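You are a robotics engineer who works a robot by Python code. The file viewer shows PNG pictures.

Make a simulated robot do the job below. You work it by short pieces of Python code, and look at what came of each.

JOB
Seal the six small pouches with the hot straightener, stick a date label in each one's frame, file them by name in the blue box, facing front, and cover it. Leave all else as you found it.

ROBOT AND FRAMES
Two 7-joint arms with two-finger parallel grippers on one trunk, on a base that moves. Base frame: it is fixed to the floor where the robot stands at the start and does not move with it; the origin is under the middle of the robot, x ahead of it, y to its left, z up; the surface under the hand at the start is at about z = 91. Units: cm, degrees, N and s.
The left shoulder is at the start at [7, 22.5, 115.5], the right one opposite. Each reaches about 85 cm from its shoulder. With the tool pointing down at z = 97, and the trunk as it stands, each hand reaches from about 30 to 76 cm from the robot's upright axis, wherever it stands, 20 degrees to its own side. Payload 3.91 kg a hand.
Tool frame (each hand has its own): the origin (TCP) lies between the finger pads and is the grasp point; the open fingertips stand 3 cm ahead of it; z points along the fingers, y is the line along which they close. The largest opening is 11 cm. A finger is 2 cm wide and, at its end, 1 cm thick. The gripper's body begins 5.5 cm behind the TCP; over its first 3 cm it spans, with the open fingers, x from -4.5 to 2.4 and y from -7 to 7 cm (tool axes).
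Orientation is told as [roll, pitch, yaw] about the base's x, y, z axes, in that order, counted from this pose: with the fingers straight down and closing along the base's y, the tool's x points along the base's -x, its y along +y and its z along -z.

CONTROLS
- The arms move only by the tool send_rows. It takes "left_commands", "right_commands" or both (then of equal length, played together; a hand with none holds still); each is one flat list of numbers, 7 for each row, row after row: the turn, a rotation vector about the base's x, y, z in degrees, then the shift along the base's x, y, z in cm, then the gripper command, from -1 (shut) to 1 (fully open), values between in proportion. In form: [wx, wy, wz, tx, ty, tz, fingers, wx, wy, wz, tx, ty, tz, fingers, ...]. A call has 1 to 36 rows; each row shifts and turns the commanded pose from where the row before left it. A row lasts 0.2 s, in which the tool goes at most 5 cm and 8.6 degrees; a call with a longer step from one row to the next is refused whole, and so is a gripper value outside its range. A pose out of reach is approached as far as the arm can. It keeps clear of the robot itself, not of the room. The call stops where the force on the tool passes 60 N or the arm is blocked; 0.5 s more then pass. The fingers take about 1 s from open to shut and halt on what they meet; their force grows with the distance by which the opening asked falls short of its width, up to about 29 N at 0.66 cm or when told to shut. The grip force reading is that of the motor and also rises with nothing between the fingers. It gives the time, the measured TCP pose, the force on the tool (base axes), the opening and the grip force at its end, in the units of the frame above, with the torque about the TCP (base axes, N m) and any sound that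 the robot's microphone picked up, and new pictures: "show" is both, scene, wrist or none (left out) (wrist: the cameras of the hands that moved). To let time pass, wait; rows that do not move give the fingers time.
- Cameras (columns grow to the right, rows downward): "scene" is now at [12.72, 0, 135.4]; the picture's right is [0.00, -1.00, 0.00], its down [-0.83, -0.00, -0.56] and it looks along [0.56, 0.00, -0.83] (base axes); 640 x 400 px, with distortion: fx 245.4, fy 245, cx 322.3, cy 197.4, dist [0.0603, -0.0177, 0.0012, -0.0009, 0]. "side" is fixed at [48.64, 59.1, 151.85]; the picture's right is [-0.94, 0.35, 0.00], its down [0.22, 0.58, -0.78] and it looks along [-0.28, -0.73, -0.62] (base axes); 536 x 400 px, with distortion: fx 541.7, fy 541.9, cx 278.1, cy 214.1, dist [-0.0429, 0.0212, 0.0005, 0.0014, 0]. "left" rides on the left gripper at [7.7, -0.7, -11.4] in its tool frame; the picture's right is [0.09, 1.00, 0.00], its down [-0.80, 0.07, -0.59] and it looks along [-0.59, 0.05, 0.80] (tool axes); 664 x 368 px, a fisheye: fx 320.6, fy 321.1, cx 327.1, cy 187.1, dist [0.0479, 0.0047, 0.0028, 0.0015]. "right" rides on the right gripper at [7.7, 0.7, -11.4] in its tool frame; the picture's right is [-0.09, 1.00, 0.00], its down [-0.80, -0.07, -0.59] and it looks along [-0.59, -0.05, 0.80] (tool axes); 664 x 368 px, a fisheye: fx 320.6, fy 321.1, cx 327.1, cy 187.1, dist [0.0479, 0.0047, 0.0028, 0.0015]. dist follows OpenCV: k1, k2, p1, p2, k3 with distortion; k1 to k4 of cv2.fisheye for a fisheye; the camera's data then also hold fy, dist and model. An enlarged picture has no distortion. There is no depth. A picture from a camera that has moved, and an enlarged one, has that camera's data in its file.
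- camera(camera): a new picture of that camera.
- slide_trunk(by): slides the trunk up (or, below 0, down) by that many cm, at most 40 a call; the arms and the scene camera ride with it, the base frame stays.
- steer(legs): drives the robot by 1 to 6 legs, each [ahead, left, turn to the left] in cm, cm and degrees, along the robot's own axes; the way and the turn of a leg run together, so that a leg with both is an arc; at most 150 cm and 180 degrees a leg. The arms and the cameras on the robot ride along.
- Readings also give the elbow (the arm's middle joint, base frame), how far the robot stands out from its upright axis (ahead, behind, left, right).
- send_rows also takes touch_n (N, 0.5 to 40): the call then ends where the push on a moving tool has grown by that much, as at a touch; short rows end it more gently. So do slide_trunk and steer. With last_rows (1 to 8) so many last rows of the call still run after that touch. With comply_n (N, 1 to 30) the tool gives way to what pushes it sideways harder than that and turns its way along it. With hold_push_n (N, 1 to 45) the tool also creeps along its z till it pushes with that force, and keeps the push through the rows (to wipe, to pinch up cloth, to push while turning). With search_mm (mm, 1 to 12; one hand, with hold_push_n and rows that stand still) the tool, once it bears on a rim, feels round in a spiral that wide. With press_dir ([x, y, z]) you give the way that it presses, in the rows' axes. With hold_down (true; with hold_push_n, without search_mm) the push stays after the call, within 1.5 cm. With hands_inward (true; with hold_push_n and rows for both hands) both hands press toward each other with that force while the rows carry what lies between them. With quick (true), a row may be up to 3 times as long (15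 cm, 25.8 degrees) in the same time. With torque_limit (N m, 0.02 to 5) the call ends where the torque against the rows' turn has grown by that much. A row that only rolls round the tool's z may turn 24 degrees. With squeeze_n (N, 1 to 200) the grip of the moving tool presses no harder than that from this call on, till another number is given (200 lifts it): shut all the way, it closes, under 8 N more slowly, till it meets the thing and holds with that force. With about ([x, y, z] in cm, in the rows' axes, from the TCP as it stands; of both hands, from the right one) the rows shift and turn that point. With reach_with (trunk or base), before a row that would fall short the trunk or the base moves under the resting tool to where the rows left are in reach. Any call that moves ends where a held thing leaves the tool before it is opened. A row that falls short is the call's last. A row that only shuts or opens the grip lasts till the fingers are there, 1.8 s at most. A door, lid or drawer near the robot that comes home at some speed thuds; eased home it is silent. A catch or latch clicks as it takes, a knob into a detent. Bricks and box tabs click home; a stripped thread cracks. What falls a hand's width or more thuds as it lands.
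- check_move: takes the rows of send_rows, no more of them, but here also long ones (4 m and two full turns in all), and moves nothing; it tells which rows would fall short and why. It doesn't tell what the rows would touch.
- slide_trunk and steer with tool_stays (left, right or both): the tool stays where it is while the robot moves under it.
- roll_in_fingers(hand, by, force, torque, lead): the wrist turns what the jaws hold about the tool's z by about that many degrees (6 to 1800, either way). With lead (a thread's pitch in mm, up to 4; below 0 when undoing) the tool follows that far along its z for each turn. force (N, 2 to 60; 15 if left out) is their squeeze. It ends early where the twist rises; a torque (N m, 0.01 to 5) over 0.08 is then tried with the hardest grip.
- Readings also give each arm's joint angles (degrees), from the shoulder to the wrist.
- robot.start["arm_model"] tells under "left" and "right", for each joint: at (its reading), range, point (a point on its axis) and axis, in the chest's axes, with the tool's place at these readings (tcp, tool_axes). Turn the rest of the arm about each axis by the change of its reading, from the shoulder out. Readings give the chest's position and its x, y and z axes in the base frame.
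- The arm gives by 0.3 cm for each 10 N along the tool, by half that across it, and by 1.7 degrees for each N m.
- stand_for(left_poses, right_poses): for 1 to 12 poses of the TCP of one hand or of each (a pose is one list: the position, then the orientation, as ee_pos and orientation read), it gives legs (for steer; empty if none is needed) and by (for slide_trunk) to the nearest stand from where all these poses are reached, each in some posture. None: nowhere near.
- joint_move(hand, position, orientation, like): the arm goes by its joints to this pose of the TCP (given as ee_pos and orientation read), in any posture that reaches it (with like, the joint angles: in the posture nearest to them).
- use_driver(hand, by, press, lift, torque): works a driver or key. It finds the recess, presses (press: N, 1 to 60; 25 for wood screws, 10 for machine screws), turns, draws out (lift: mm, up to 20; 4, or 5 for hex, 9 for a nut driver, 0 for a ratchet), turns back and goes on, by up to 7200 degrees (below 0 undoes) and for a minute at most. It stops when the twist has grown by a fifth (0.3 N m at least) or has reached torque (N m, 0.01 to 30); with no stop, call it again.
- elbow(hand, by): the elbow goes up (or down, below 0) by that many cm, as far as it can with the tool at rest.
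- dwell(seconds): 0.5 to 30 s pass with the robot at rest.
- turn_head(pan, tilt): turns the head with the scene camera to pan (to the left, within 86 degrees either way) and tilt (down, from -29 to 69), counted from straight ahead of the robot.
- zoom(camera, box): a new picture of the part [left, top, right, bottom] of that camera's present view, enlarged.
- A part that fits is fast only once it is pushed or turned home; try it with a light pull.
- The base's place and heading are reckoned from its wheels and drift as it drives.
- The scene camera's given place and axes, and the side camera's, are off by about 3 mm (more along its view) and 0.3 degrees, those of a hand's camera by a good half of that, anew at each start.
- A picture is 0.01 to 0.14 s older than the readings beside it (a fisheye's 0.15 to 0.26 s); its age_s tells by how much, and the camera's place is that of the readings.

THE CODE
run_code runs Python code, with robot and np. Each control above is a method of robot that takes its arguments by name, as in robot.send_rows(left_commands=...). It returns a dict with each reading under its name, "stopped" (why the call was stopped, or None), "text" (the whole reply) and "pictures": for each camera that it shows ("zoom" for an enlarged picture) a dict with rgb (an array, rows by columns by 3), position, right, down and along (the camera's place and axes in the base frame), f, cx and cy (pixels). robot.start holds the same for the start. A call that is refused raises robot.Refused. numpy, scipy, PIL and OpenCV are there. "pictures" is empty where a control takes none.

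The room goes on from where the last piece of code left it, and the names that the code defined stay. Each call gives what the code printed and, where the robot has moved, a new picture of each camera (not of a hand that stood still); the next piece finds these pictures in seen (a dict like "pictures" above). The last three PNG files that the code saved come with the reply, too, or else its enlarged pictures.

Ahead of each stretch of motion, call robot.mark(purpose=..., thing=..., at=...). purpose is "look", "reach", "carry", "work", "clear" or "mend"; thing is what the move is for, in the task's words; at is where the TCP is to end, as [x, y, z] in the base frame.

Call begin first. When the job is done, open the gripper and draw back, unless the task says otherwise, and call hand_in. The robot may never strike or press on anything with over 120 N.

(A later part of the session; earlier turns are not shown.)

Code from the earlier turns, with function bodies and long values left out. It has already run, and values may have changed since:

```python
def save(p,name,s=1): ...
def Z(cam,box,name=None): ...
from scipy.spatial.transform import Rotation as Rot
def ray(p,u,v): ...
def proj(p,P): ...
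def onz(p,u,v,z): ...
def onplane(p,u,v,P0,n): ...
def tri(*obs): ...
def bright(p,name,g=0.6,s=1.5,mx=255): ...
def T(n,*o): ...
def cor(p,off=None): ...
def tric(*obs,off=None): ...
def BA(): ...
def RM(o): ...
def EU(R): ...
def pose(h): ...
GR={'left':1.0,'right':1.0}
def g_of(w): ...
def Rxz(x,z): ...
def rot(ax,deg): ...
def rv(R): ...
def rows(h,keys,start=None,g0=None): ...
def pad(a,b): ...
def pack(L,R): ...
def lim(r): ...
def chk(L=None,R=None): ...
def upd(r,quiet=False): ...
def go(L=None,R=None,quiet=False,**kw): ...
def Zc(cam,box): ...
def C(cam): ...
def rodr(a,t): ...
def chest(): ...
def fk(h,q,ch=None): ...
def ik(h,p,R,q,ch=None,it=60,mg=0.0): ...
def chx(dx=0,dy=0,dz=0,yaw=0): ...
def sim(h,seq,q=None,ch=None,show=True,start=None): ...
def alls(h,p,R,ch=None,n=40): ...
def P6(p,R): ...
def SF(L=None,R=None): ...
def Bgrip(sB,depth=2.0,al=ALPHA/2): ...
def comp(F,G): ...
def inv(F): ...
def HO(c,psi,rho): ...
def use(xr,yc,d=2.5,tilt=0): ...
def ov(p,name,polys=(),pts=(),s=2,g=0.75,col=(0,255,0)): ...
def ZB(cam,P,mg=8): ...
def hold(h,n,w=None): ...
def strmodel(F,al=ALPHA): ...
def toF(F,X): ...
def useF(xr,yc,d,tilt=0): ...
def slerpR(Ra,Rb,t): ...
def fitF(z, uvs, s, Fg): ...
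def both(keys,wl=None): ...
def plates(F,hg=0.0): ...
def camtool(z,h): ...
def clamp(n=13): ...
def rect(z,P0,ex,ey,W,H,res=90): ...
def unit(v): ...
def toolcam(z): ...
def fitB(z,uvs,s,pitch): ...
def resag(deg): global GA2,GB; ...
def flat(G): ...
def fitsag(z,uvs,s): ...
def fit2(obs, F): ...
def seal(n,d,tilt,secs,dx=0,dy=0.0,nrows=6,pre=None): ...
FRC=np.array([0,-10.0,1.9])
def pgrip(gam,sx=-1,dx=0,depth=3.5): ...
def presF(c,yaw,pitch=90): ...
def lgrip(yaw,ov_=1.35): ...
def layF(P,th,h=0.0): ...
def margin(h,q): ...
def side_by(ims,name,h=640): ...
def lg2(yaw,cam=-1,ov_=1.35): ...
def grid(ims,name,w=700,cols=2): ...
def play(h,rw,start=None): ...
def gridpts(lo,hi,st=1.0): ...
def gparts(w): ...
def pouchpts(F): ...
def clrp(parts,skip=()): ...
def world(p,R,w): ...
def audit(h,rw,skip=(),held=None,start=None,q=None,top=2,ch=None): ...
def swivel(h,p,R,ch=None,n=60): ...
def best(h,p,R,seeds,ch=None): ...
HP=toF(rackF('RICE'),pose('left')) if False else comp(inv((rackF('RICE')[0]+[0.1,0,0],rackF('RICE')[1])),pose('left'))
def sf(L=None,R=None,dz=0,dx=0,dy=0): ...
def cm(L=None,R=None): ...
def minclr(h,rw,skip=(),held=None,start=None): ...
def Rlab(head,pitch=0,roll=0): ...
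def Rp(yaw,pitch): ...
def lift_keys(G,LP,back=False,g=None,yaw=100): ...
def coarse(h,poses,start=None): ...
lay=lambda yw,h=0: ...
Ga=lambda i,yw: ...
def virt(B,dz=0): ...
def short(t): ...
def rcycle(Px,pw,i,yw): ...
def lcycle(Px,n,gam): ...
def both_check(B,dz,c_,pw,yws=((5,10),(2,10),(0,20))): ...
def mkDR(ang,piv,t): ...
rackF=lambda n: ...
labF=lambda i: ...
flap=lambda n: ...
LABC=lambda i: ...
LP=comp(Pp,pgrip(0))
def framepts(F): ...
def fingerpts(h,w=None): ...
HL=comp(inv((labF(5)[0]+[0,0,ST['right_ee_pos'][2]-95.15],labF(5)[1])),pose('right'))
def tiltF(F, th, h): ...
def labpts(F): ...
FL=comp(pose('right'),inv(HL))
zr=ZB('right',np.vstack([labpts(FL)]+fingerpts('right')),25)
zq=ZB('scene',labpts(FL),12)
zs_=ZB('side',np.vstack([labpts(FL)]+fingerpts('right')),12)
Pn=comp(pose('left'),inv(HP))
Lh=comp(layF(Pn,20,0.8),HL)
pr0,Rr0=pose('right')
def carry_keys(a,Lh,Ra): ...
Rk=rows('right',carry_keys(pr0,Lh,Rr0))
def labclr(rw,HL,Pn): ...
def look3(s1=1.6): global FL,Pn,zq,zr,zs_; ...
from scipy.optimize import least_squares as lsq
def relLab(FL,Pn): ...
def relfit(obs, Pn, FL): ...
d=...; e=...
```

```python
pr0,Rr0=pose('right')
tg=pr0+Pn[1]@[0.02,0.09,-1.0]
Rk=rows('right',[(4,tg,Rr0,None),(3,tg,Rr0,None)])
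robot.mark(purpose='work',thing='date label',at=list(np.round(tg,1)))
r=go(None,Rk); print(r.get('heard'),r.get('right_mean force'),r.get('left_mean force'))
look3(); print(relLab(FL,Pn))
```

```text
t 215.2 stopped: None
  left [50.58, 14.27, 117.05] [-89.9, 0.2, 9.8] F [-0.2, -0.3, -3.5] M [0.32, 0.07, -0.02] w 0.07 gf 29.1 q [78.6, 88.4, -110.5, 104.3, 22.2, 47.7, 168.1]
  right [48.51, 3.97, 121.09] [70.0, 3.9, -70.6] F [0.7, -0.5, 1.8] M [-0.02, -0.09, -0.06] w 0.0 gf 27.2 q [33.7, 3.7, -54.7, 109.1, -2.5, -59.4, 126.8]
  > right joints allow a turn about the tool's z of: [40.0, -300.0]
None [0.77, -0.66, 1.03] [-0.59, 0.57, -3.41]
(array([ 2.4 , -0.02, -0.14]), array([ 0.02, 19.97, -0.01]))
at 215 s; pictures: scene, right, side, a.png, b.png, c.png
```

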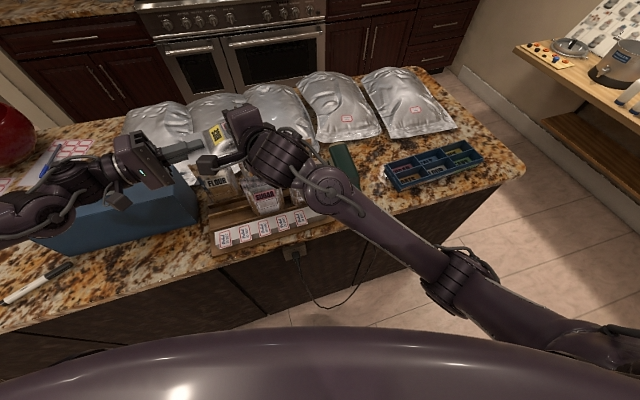

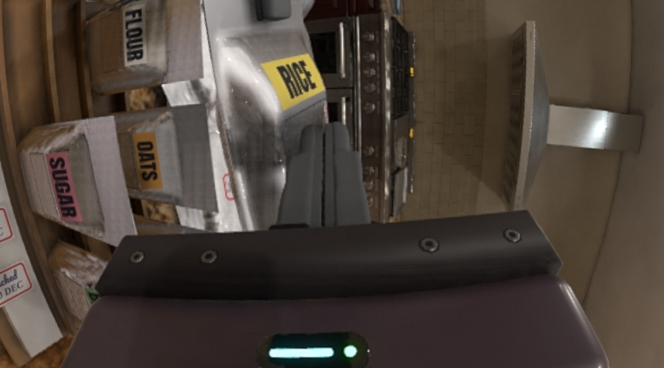

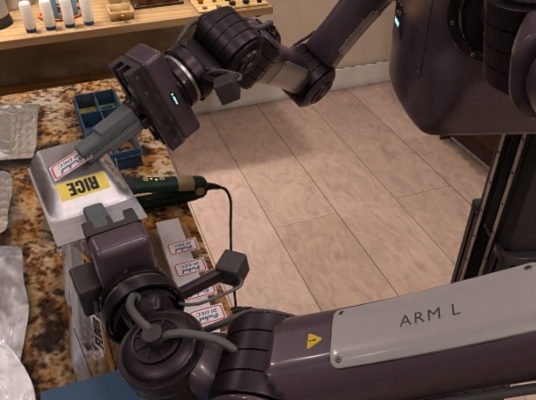

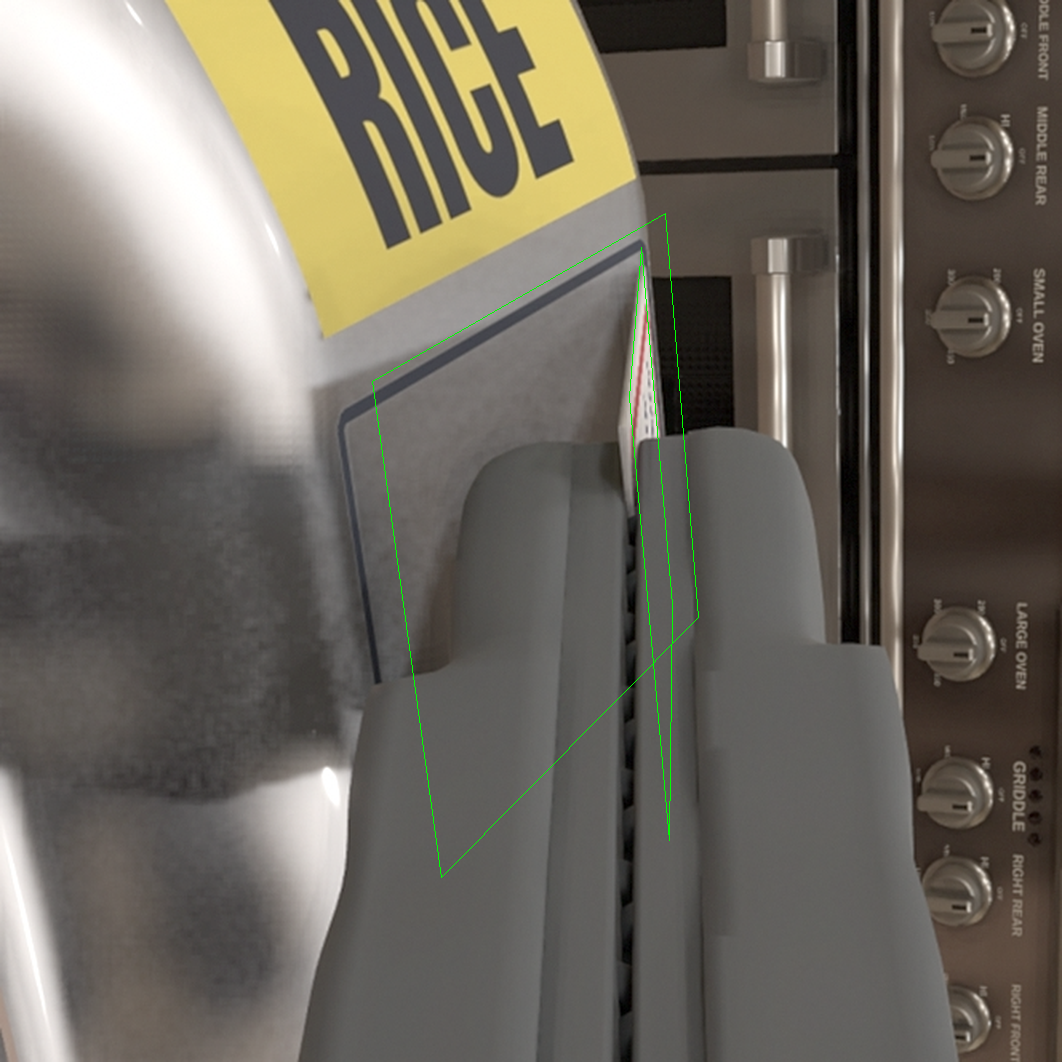

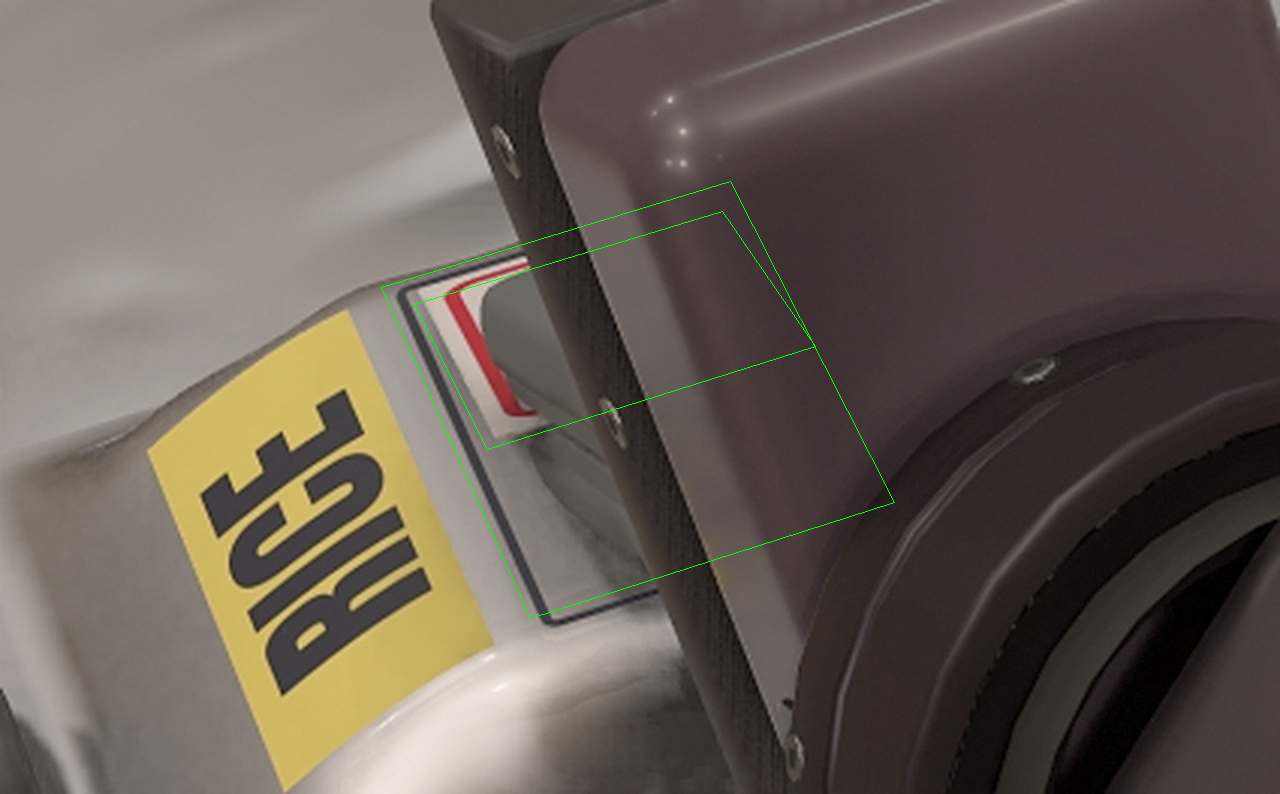

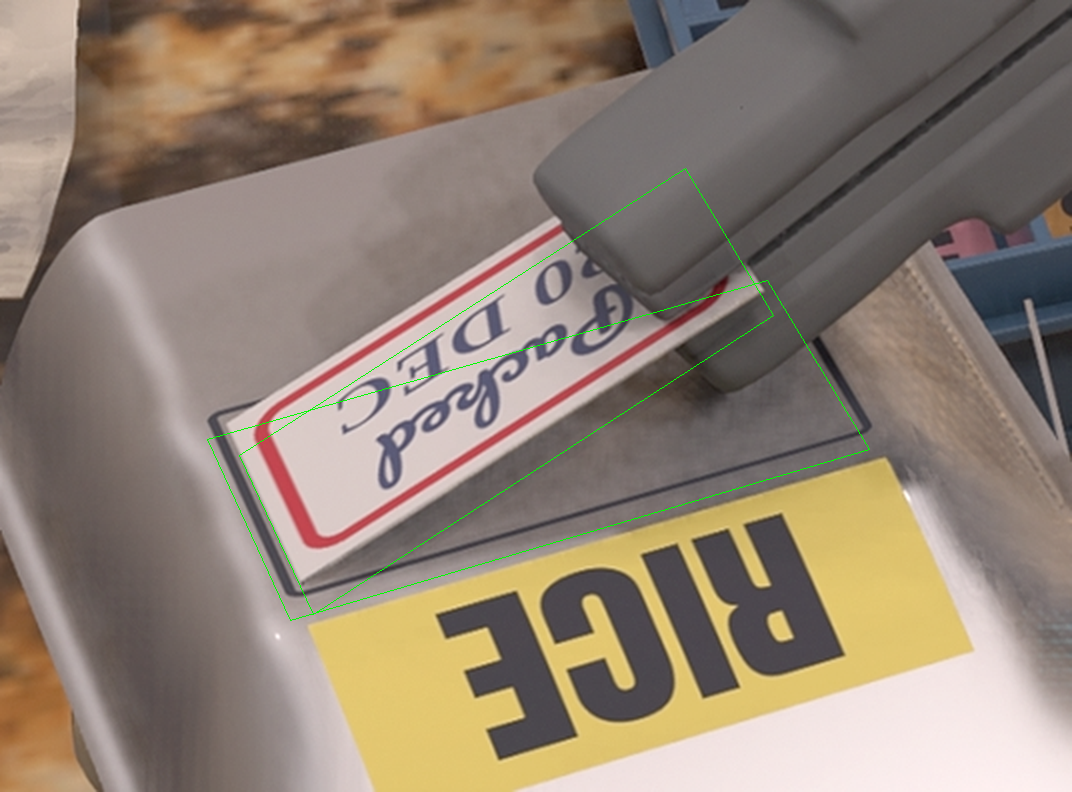

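```python
pr0,Rr0=pose('right')
upv=FL[1][:,2]; back=-Pn[1][:,0]
a=pr0+0.4*upv
Rk=rows('right',[(1,pr0,Rr0,0.9),(2,a,Rr0,0.9),(1,a,Rr0,0.9),(2,a+0.5*back,Rr0,0.9)])
r=go(None,Rk); print(r.get('heard'))
look3()
```

```text
t 217.2 stopped: None
  left [50.53, 14.19, 117.05] [-90.1, 0.0, 9.8] F [0.6, 0.6, -1.4] M [0.18, 0.0, -0.04] w 0.07 gf 29.0 q [78.5, 88.3, -110.6, 104.2, 22.6, 47.7, 168.3]
  right [48.06, 3.95, 121.56] [69.9, 3.9, -70.6] F [-0.2, -0.4, 0.1] M [0.02, -0.02, 0.01] w 0.99 gf 0.0 q [33.5, 3.7, -54.6, 110.0, -2.6, -60.3, 126.6]
  > right joints allow a turn about the tool's z of: [40.0, -300.0]
None
at 217 s; pictures: scene, right, side, a.png, b.png, c.png
```

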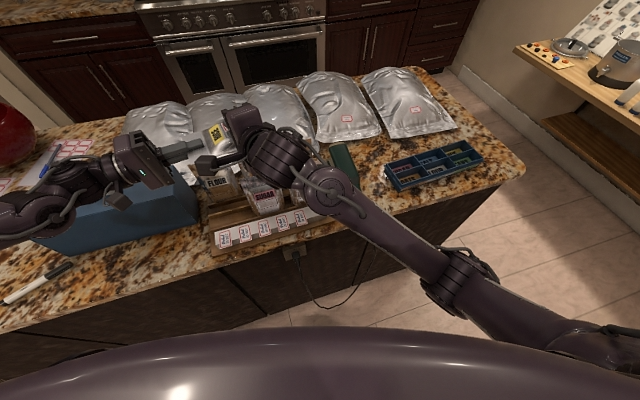

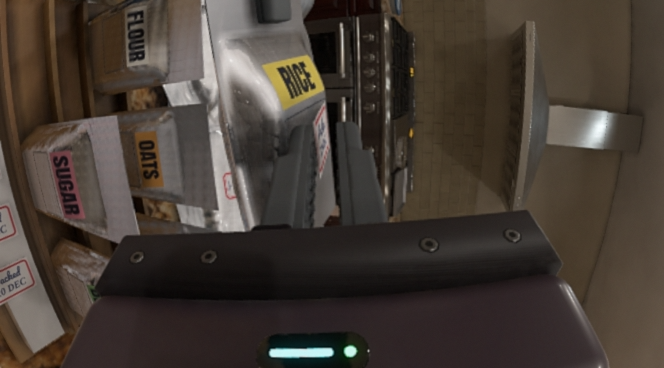

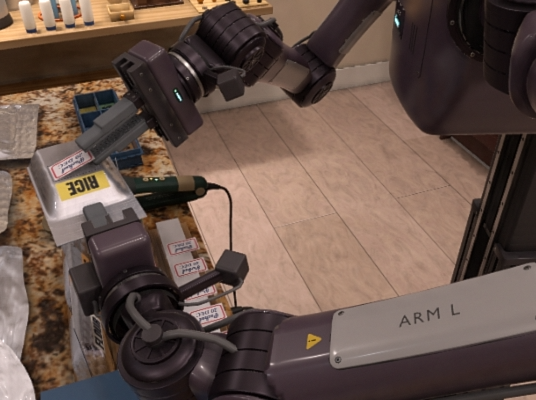

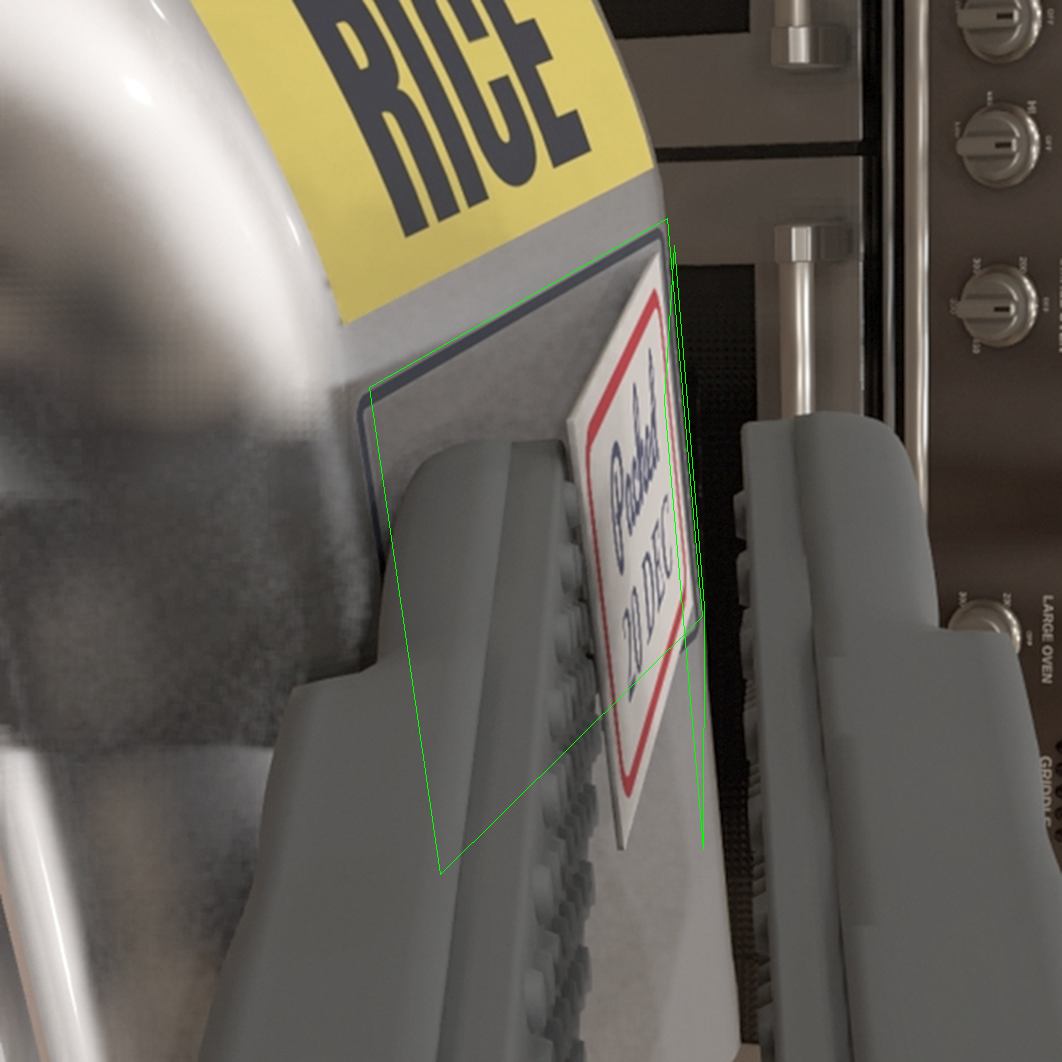

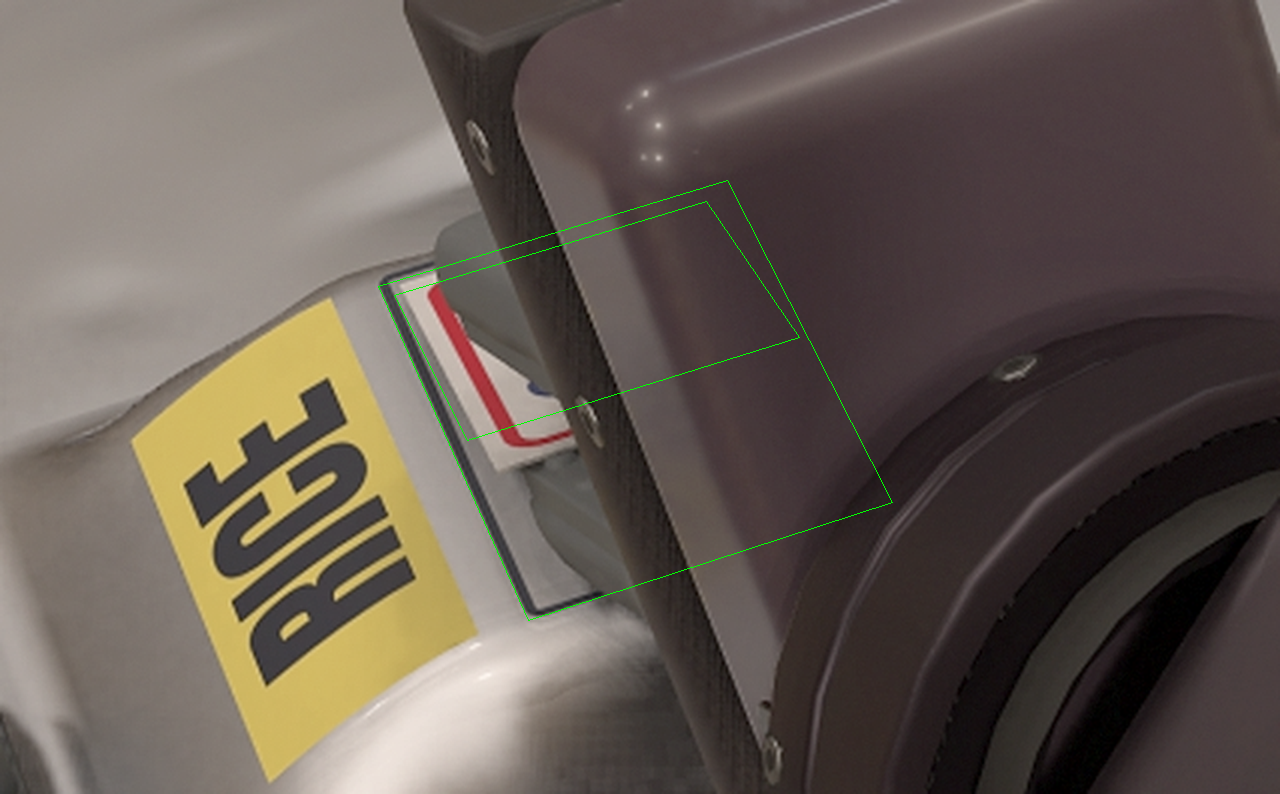

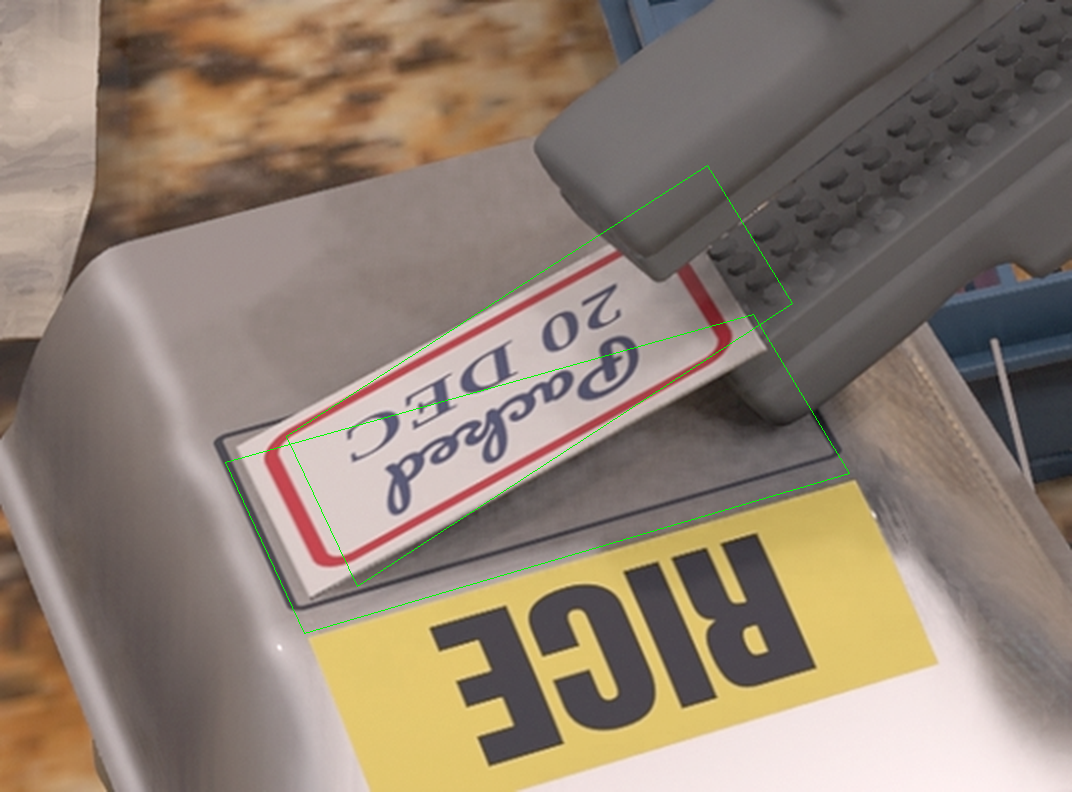

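```python
pr0,Rr0=pose('right'); n_=Pn[1][:,2]
Rk=rows('right',[(4,pr0+1.3*back,Rr0,0.9),(1,pr0+1.4*back,Rr0,0.9),(3,pr0+1.0*back+0.6*n_,Rr0,0.0)])
r=go(None,Rk); print(r.get('heard'))
def lookP():
    global zr,zq,zs_,Pn
    Pn=comp(pose('left'),inv(HP)); pts=framepts(Pn)
    zr=ZB('right',pts,25); ov(zr,'a.png',s=1.6)
    zq=ZB('scene',pts,8); ov(zq,'b.png',s=2)
    zs_=ZB('side',pts,14); ov(zs_,'c.png',s=2)
lookP()
```

```text
t 219.4 stopped: None
  left [50.53, 14.2, 117.02] [-90.1, 0.1, 9.8] F [0.4, -0.9, -2.3] M [0.18, 0.0, 0.02] w 0.07 gf 29.1 q [78.5, 88.3, -110.6, 104.2, 22.7, 47.7, 168.3]
  right [47.18, 3.72, 122.14] [69.7, 3.8, -70.4] F [0.7, 0.9, -0.9] M [-0.02, 0.0, 0.0] w 0.0 gf 22.1 q [32.7, 3.7, -53.9, 112.2, -3.2, -62.2, 126.2]
  > right joints allow a turn about the tool's z of: [40.0, -310.0]
None
at 219 s; pictures: scene, right, side, a.png, b.png, c.png
```

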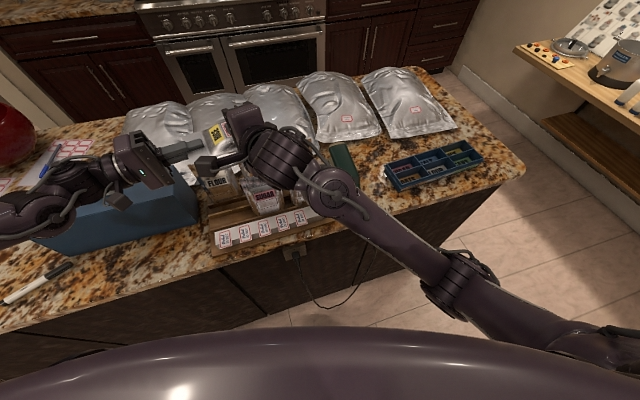

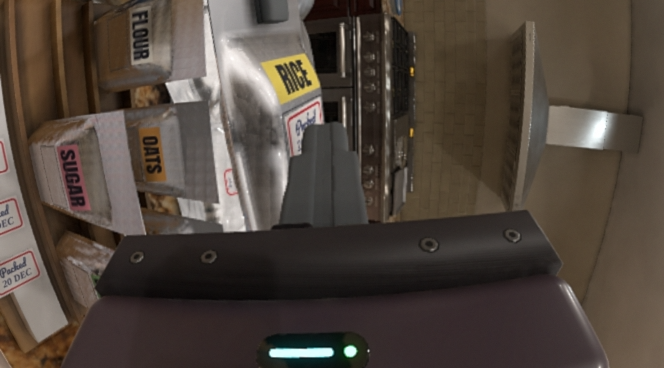

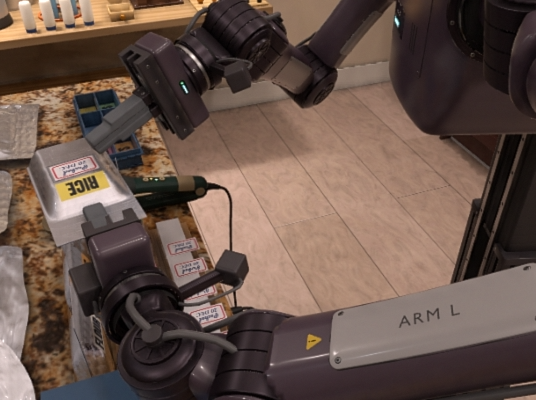

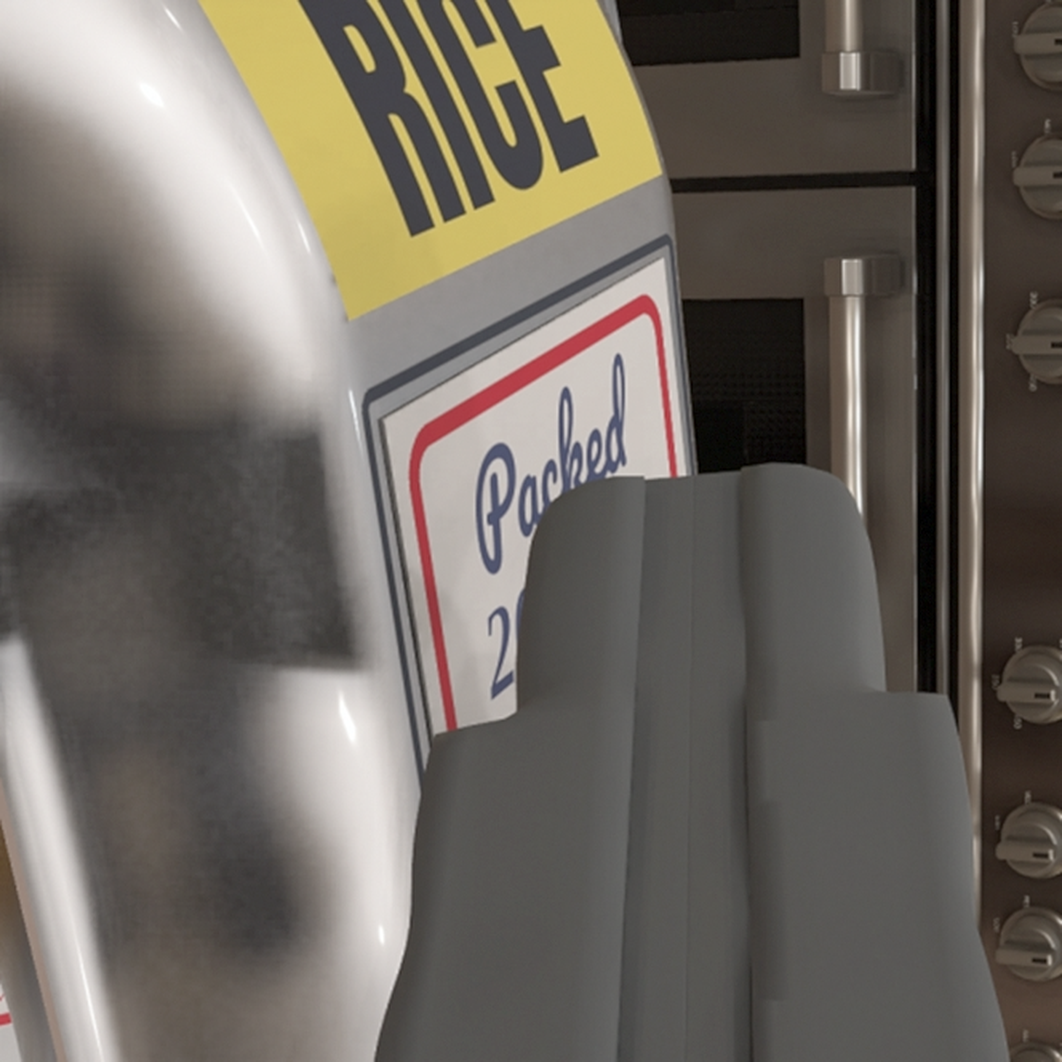

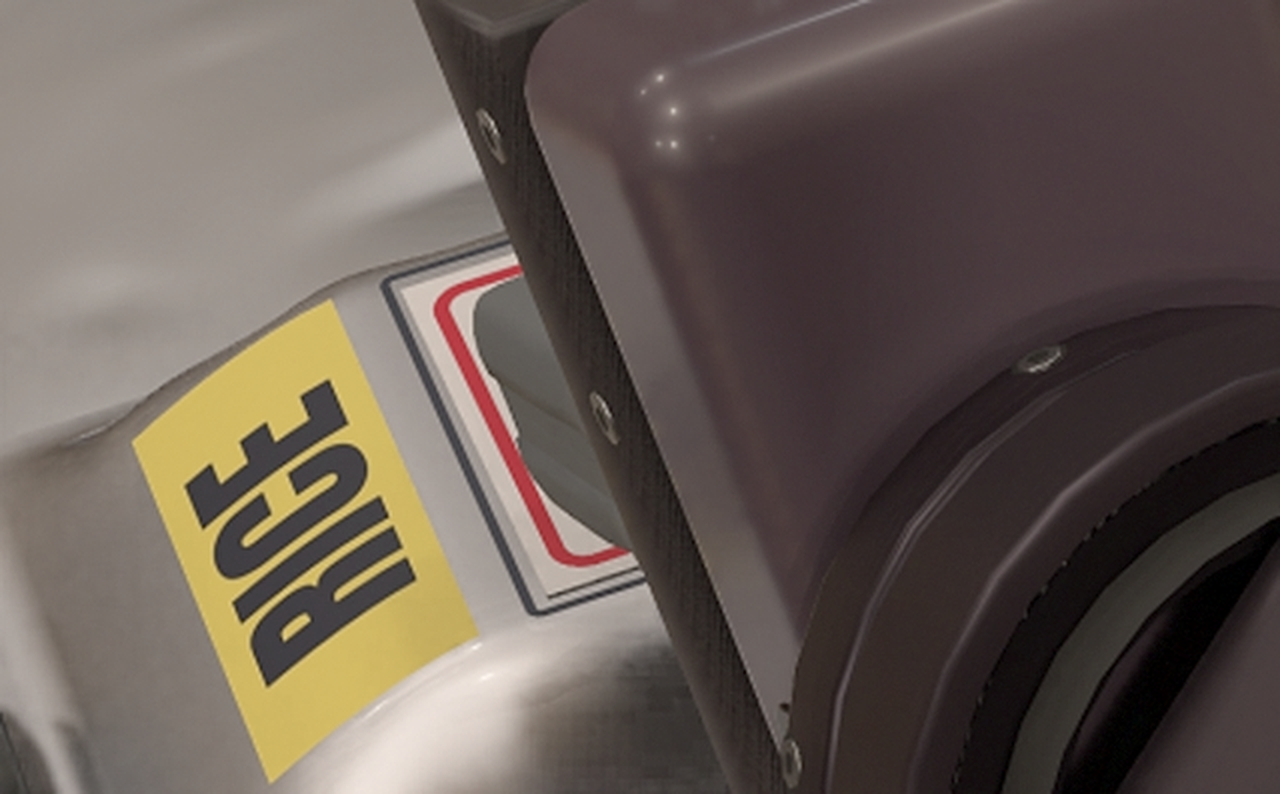

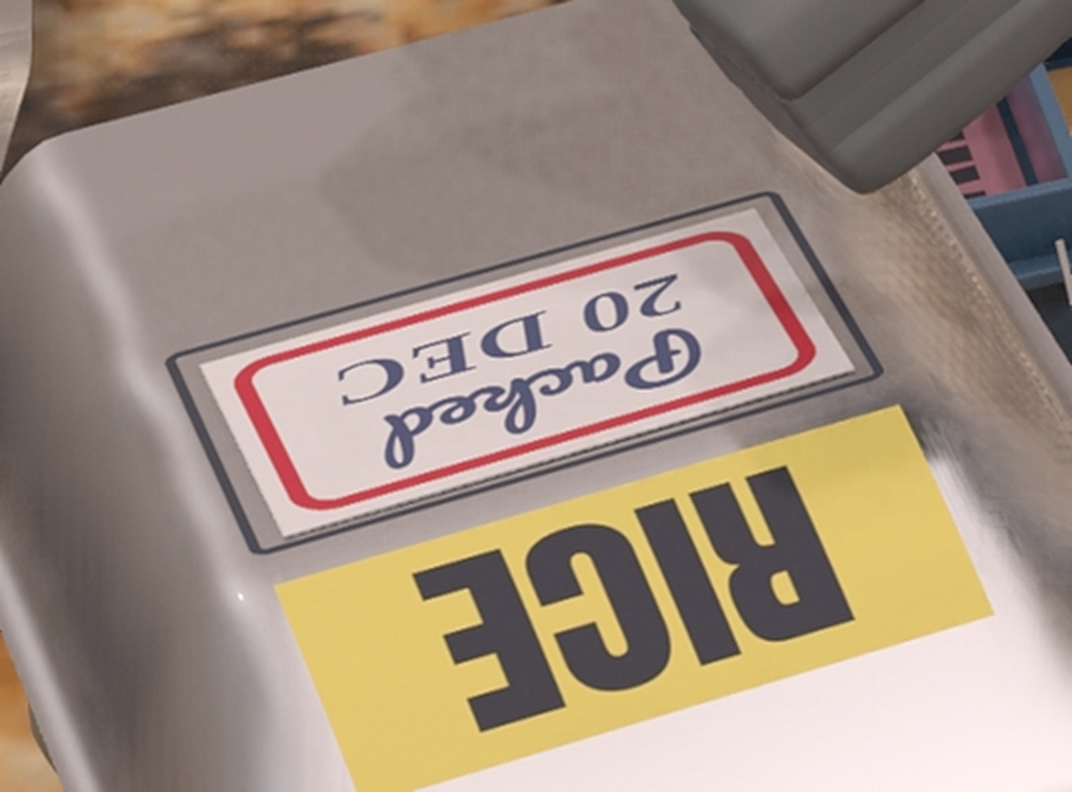

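```python
EDGE=np.array([0,-0.9,2.85])
def press_pose(Pn,R,h): return Pn[0]+Pn[1]@(FRC+[0,0,0.1+h])-R@EDGE
pr0,Rr0=pose('right')
print((pr0+Rr0@EDGE-Pn[0])@Pn[1]-FRC)
Rk=rows('right',[(3,press_pose(Pn,Rr0,0.6),Rr0,None),(4,press_pose(Pn,Rr0,-0.55),Rr0,None),(3,press_pose(Pn,Rr0,-0.55),Rr0,None)])
r=go(None,Rk); print(r.get('heard'),r.get('right_mean force'),r.get('left_mean force'))
lookP()
```

```text
[-2.78  0.14  1.34]
t 221.4 stopped: None
  left [50.42, 14.19, 116.8] [-89.4, 0.1, 9.9] F [1.1, -1.1, -5.6] M [0.62, 0.12, -0.03] w 0.07 gf 28.8 q [78.8, 88.5, -110.5, 104.3, 21.2, 47.5, 167.6]
  right [49.95, 4.05, 120.57] [70.0, 3.9, -70.4] F [0.9, 0.4, 4.7] M [0.0, -0.1, 0.02] w 0.0 gf 22.3 q [34.2, 2.6, -54.1, 105.7, -3.0, -57.1, 126.4]
  > right joints allow a turn about the tool's z of: [30.0, -290.0]
None [-0.01, 0.48, 4.1] [-0.15, -0.5, -5.7]
at 221 s; pictures: scene, right, side, a.png, b.png, c.png
```

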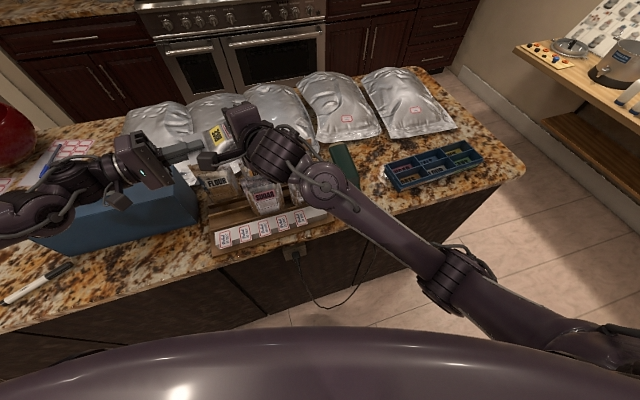

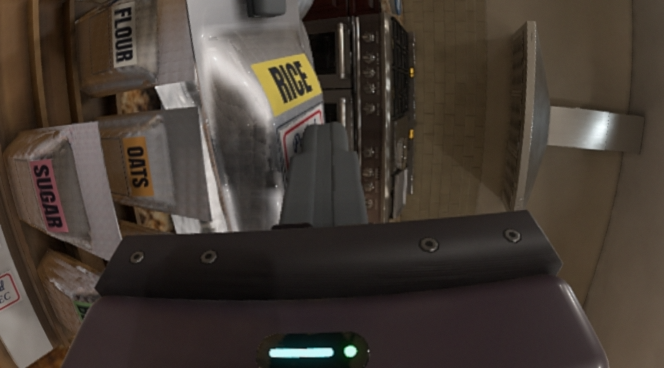

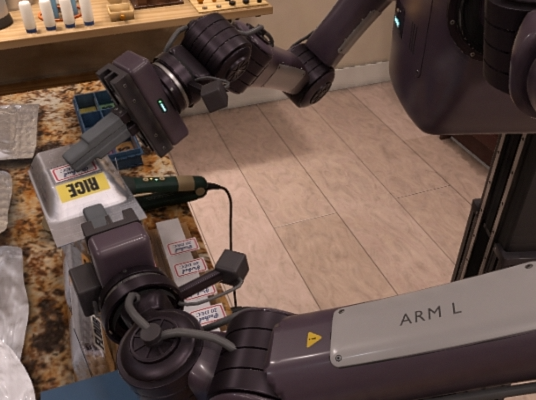

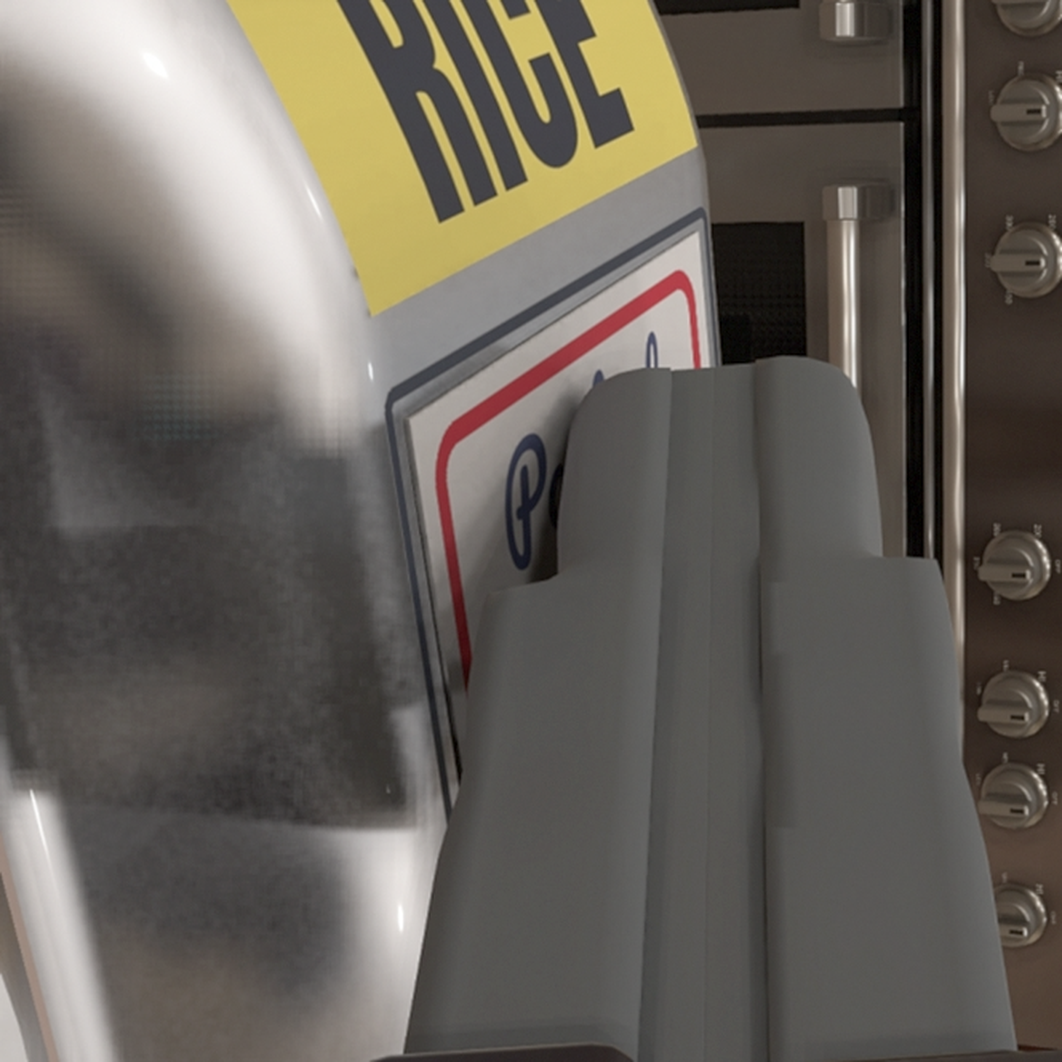

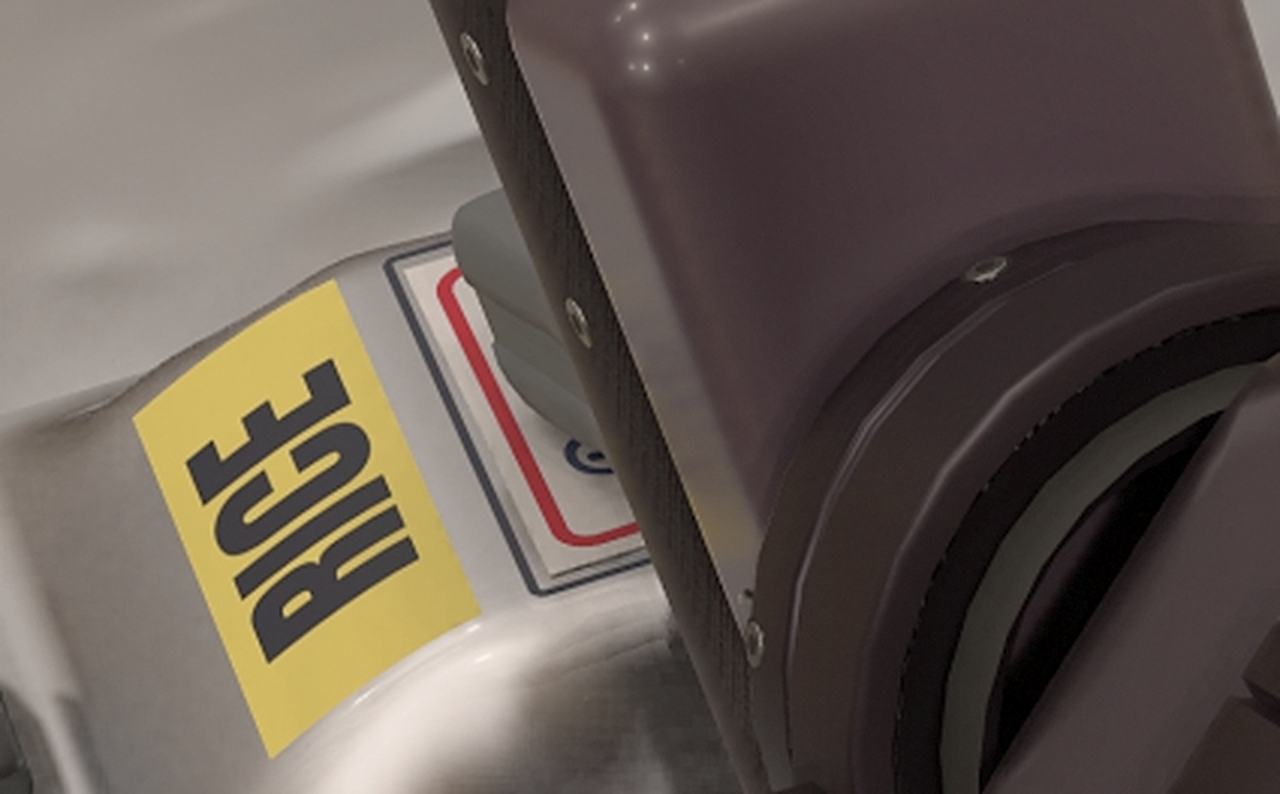

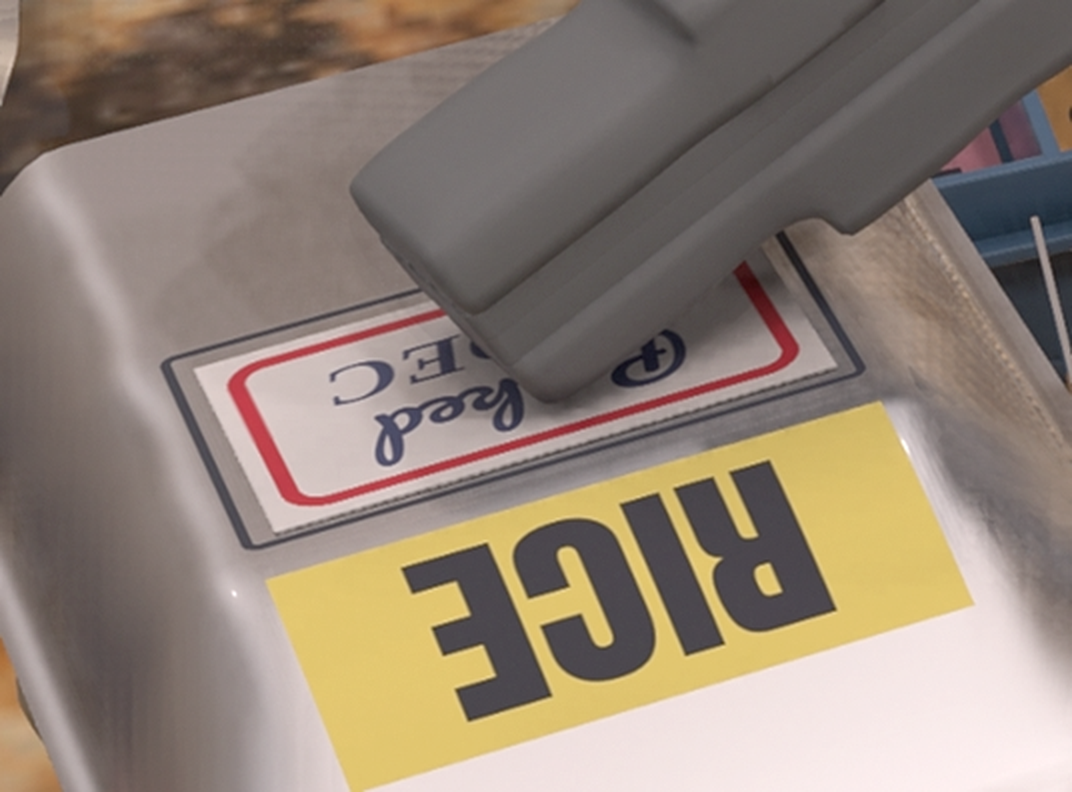

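```python
def trap(N,ramp):
    v=np.minimum(np.minimum(np.arange(N)+0.6,N-np.arange(N)-0.4)/ramp,1.0); return np.cumsum(v)/v.sum()
def prows(h,poses,ws=None,start=None):
    p,R=pose(h) if start is None else start; out=[]; g=GR[h]
    for k,(q_,R_) in enumerate(poses):
        if ws is not None and ws[k] is not None: g=g_of(ws[k])
        out.append([*rv(R_@R.T),*(np.array(q_)-p),g]); p,R=np.array(q_),R_
    return np.array(out)
def swing(G,LP,z0,N=20,nl=7,ov_=2):
    """poses from the grip G (height z0) up and over to LP, first one included"""
    t=np.r_[0,np.zeros(nl-ov_),trap(N,4)]; s=np.r_[0,trap(nl,2.2),np.ones(N-ov_)]
    zt=125.6; out=[]
    for ti,si in zip(t,s):
        xy=G[0][:2]+(LP[0][:2]-G[0][:2])*ti
        out.append((np.r_[xy,z0+(zt-z0)*si-(zt-LP[0][2])*ti**2.3],slerpR(G[1],LP[1],ti)))
    return out
def blend(poses,start,n=6):
    dp=start[0]-poses[0][0]; dR=rv(start[1]@poses[0][1].T); out=[]
    for k,(p,R) in enumerate(poses):
        f=max(0,1-k/n); out.append((p+f*dp,Rot.from_rotvec(np.radians(f*dR)).as_matrix()@R))
    return out[1:]
def padto(h,rw,n,front=0):
    rw=np.array(rw).reshape(-1,7); z=lambda g,k:np.tile([0,0,0,0,0,0,g],(k,1)).reshape(-1,7)
    return np.vstack([z(GR[h],front),rw,z(rw[-1,6],max(0,n-front-len(rw)))])
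def between(Lk,Rk,held=None,HL=None):
    from scipy.spatial import cKDTree
    out=[]
    for i,((pl,Rl),(pr,Rr)) in enumerate(zip(play('left',Lk),play('right',Rk))):
        A=world(pl,Rl,(Lk[i,6]+1)*5.5)
        if held is not None: A['held']=pouchpts(comp((pl,Rl),inv(held)))
        B=world(pr,Rr,(Rk[i,6]+1)*5.5)
        if HL is not None: B['lab']=labpts(comp((pr,Rr),inv(HL)))
        out.append(round(float(cKDTree(np.vstack(list(A.values()))).query(np.vstack(list(B.values())))[0].min()),1))
    return out
HP=(np.array([0.05,-0.65,0.0]),pgrip(0)[1])
def down_keys(a,Ra,G,yw):
    pre=G[0]-3.5*G[1][:,2]
    return [(2,a+[-0.3,-0.1,1.6],Ra,None),(5,[40.5,0.75*a[1]+0.25*pre[1]-2.0,121.5],slerpR(Ra,G[1],0.4),1.0),(5,[35.0,0.2*a[1]+0.8*pre[1],109.5],slerpR(Ra,G[1],0.85),2.0),(7,pre,G[1],2.0)]
Gs=comp(rackF('RICE'),HP)
Lk=prows('left',blend(swing(Gs,LP,Gs[0][2]+3.3)[::-1],pose('left')))
pr0,Rr0=pose('right'); G4=Ga(4,10); G4=(G4[0]+[0,0,-0.03],G4[1])
Rk=rows('right',[(2,pr0-0.22*Pn[1][:,2],Rr0,None),(2,pr0-0.22*Pn[1][:,2],Rr0,None)]+down_keys(pr0,Rr0,G4,10))
Lk=padto('left',Lk,0,front=10); Rk=padto('right',Rk,len(Lk))
print(lim(Lk),lim(Rk)); print(between(Lk,Rk,HP))
print(minclr('left',Lk,skip=['RICE','RICEf'],held=HP)[:6]); print(minclr('right',Rk,skip=['RICE','RICEf','lab5'])[:4]); print(cm(Lk,Rk))
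```

```text
(35, np.float64(7.8), np.float64(2.9)) (35, np.float64(2.4), np.float64(3.3))
[0.1, 0.2, 0.2, 0.2, 0.7, 1.6, 1.5, 1.5, 1.4, 3.3, 4.8, 5.4, 5.5, 5.7, 6.3, 7.3, 8.6, 10.6, 12.8, 15.1, 17.3, 19.0, 20.1, 20.1, 19.9, 20.1, 20.4, 20.8, 20.6, 19.6, 18.3, 17.4, 16.9, 16.9, 16.9]
[(1.0, 'held', 'rails', 35), (1.8, 'held', 'rails', 34), (2.3, 'body', 'lid', 1), (2.3, 'body', 'lid', 2), (2.3, 'body', 'lid', 3), (2.3, 'body', 'lid', 4)]
[(1.8, 'fing', 'lab4', 21), (2.0, 'fing', 'lab4', 22), (2.2, 'fing', 'counter', 23), (2.2, 'fing', 'counter', 24)]
every row is in reach
at 221 s; pictures: scene, side
```

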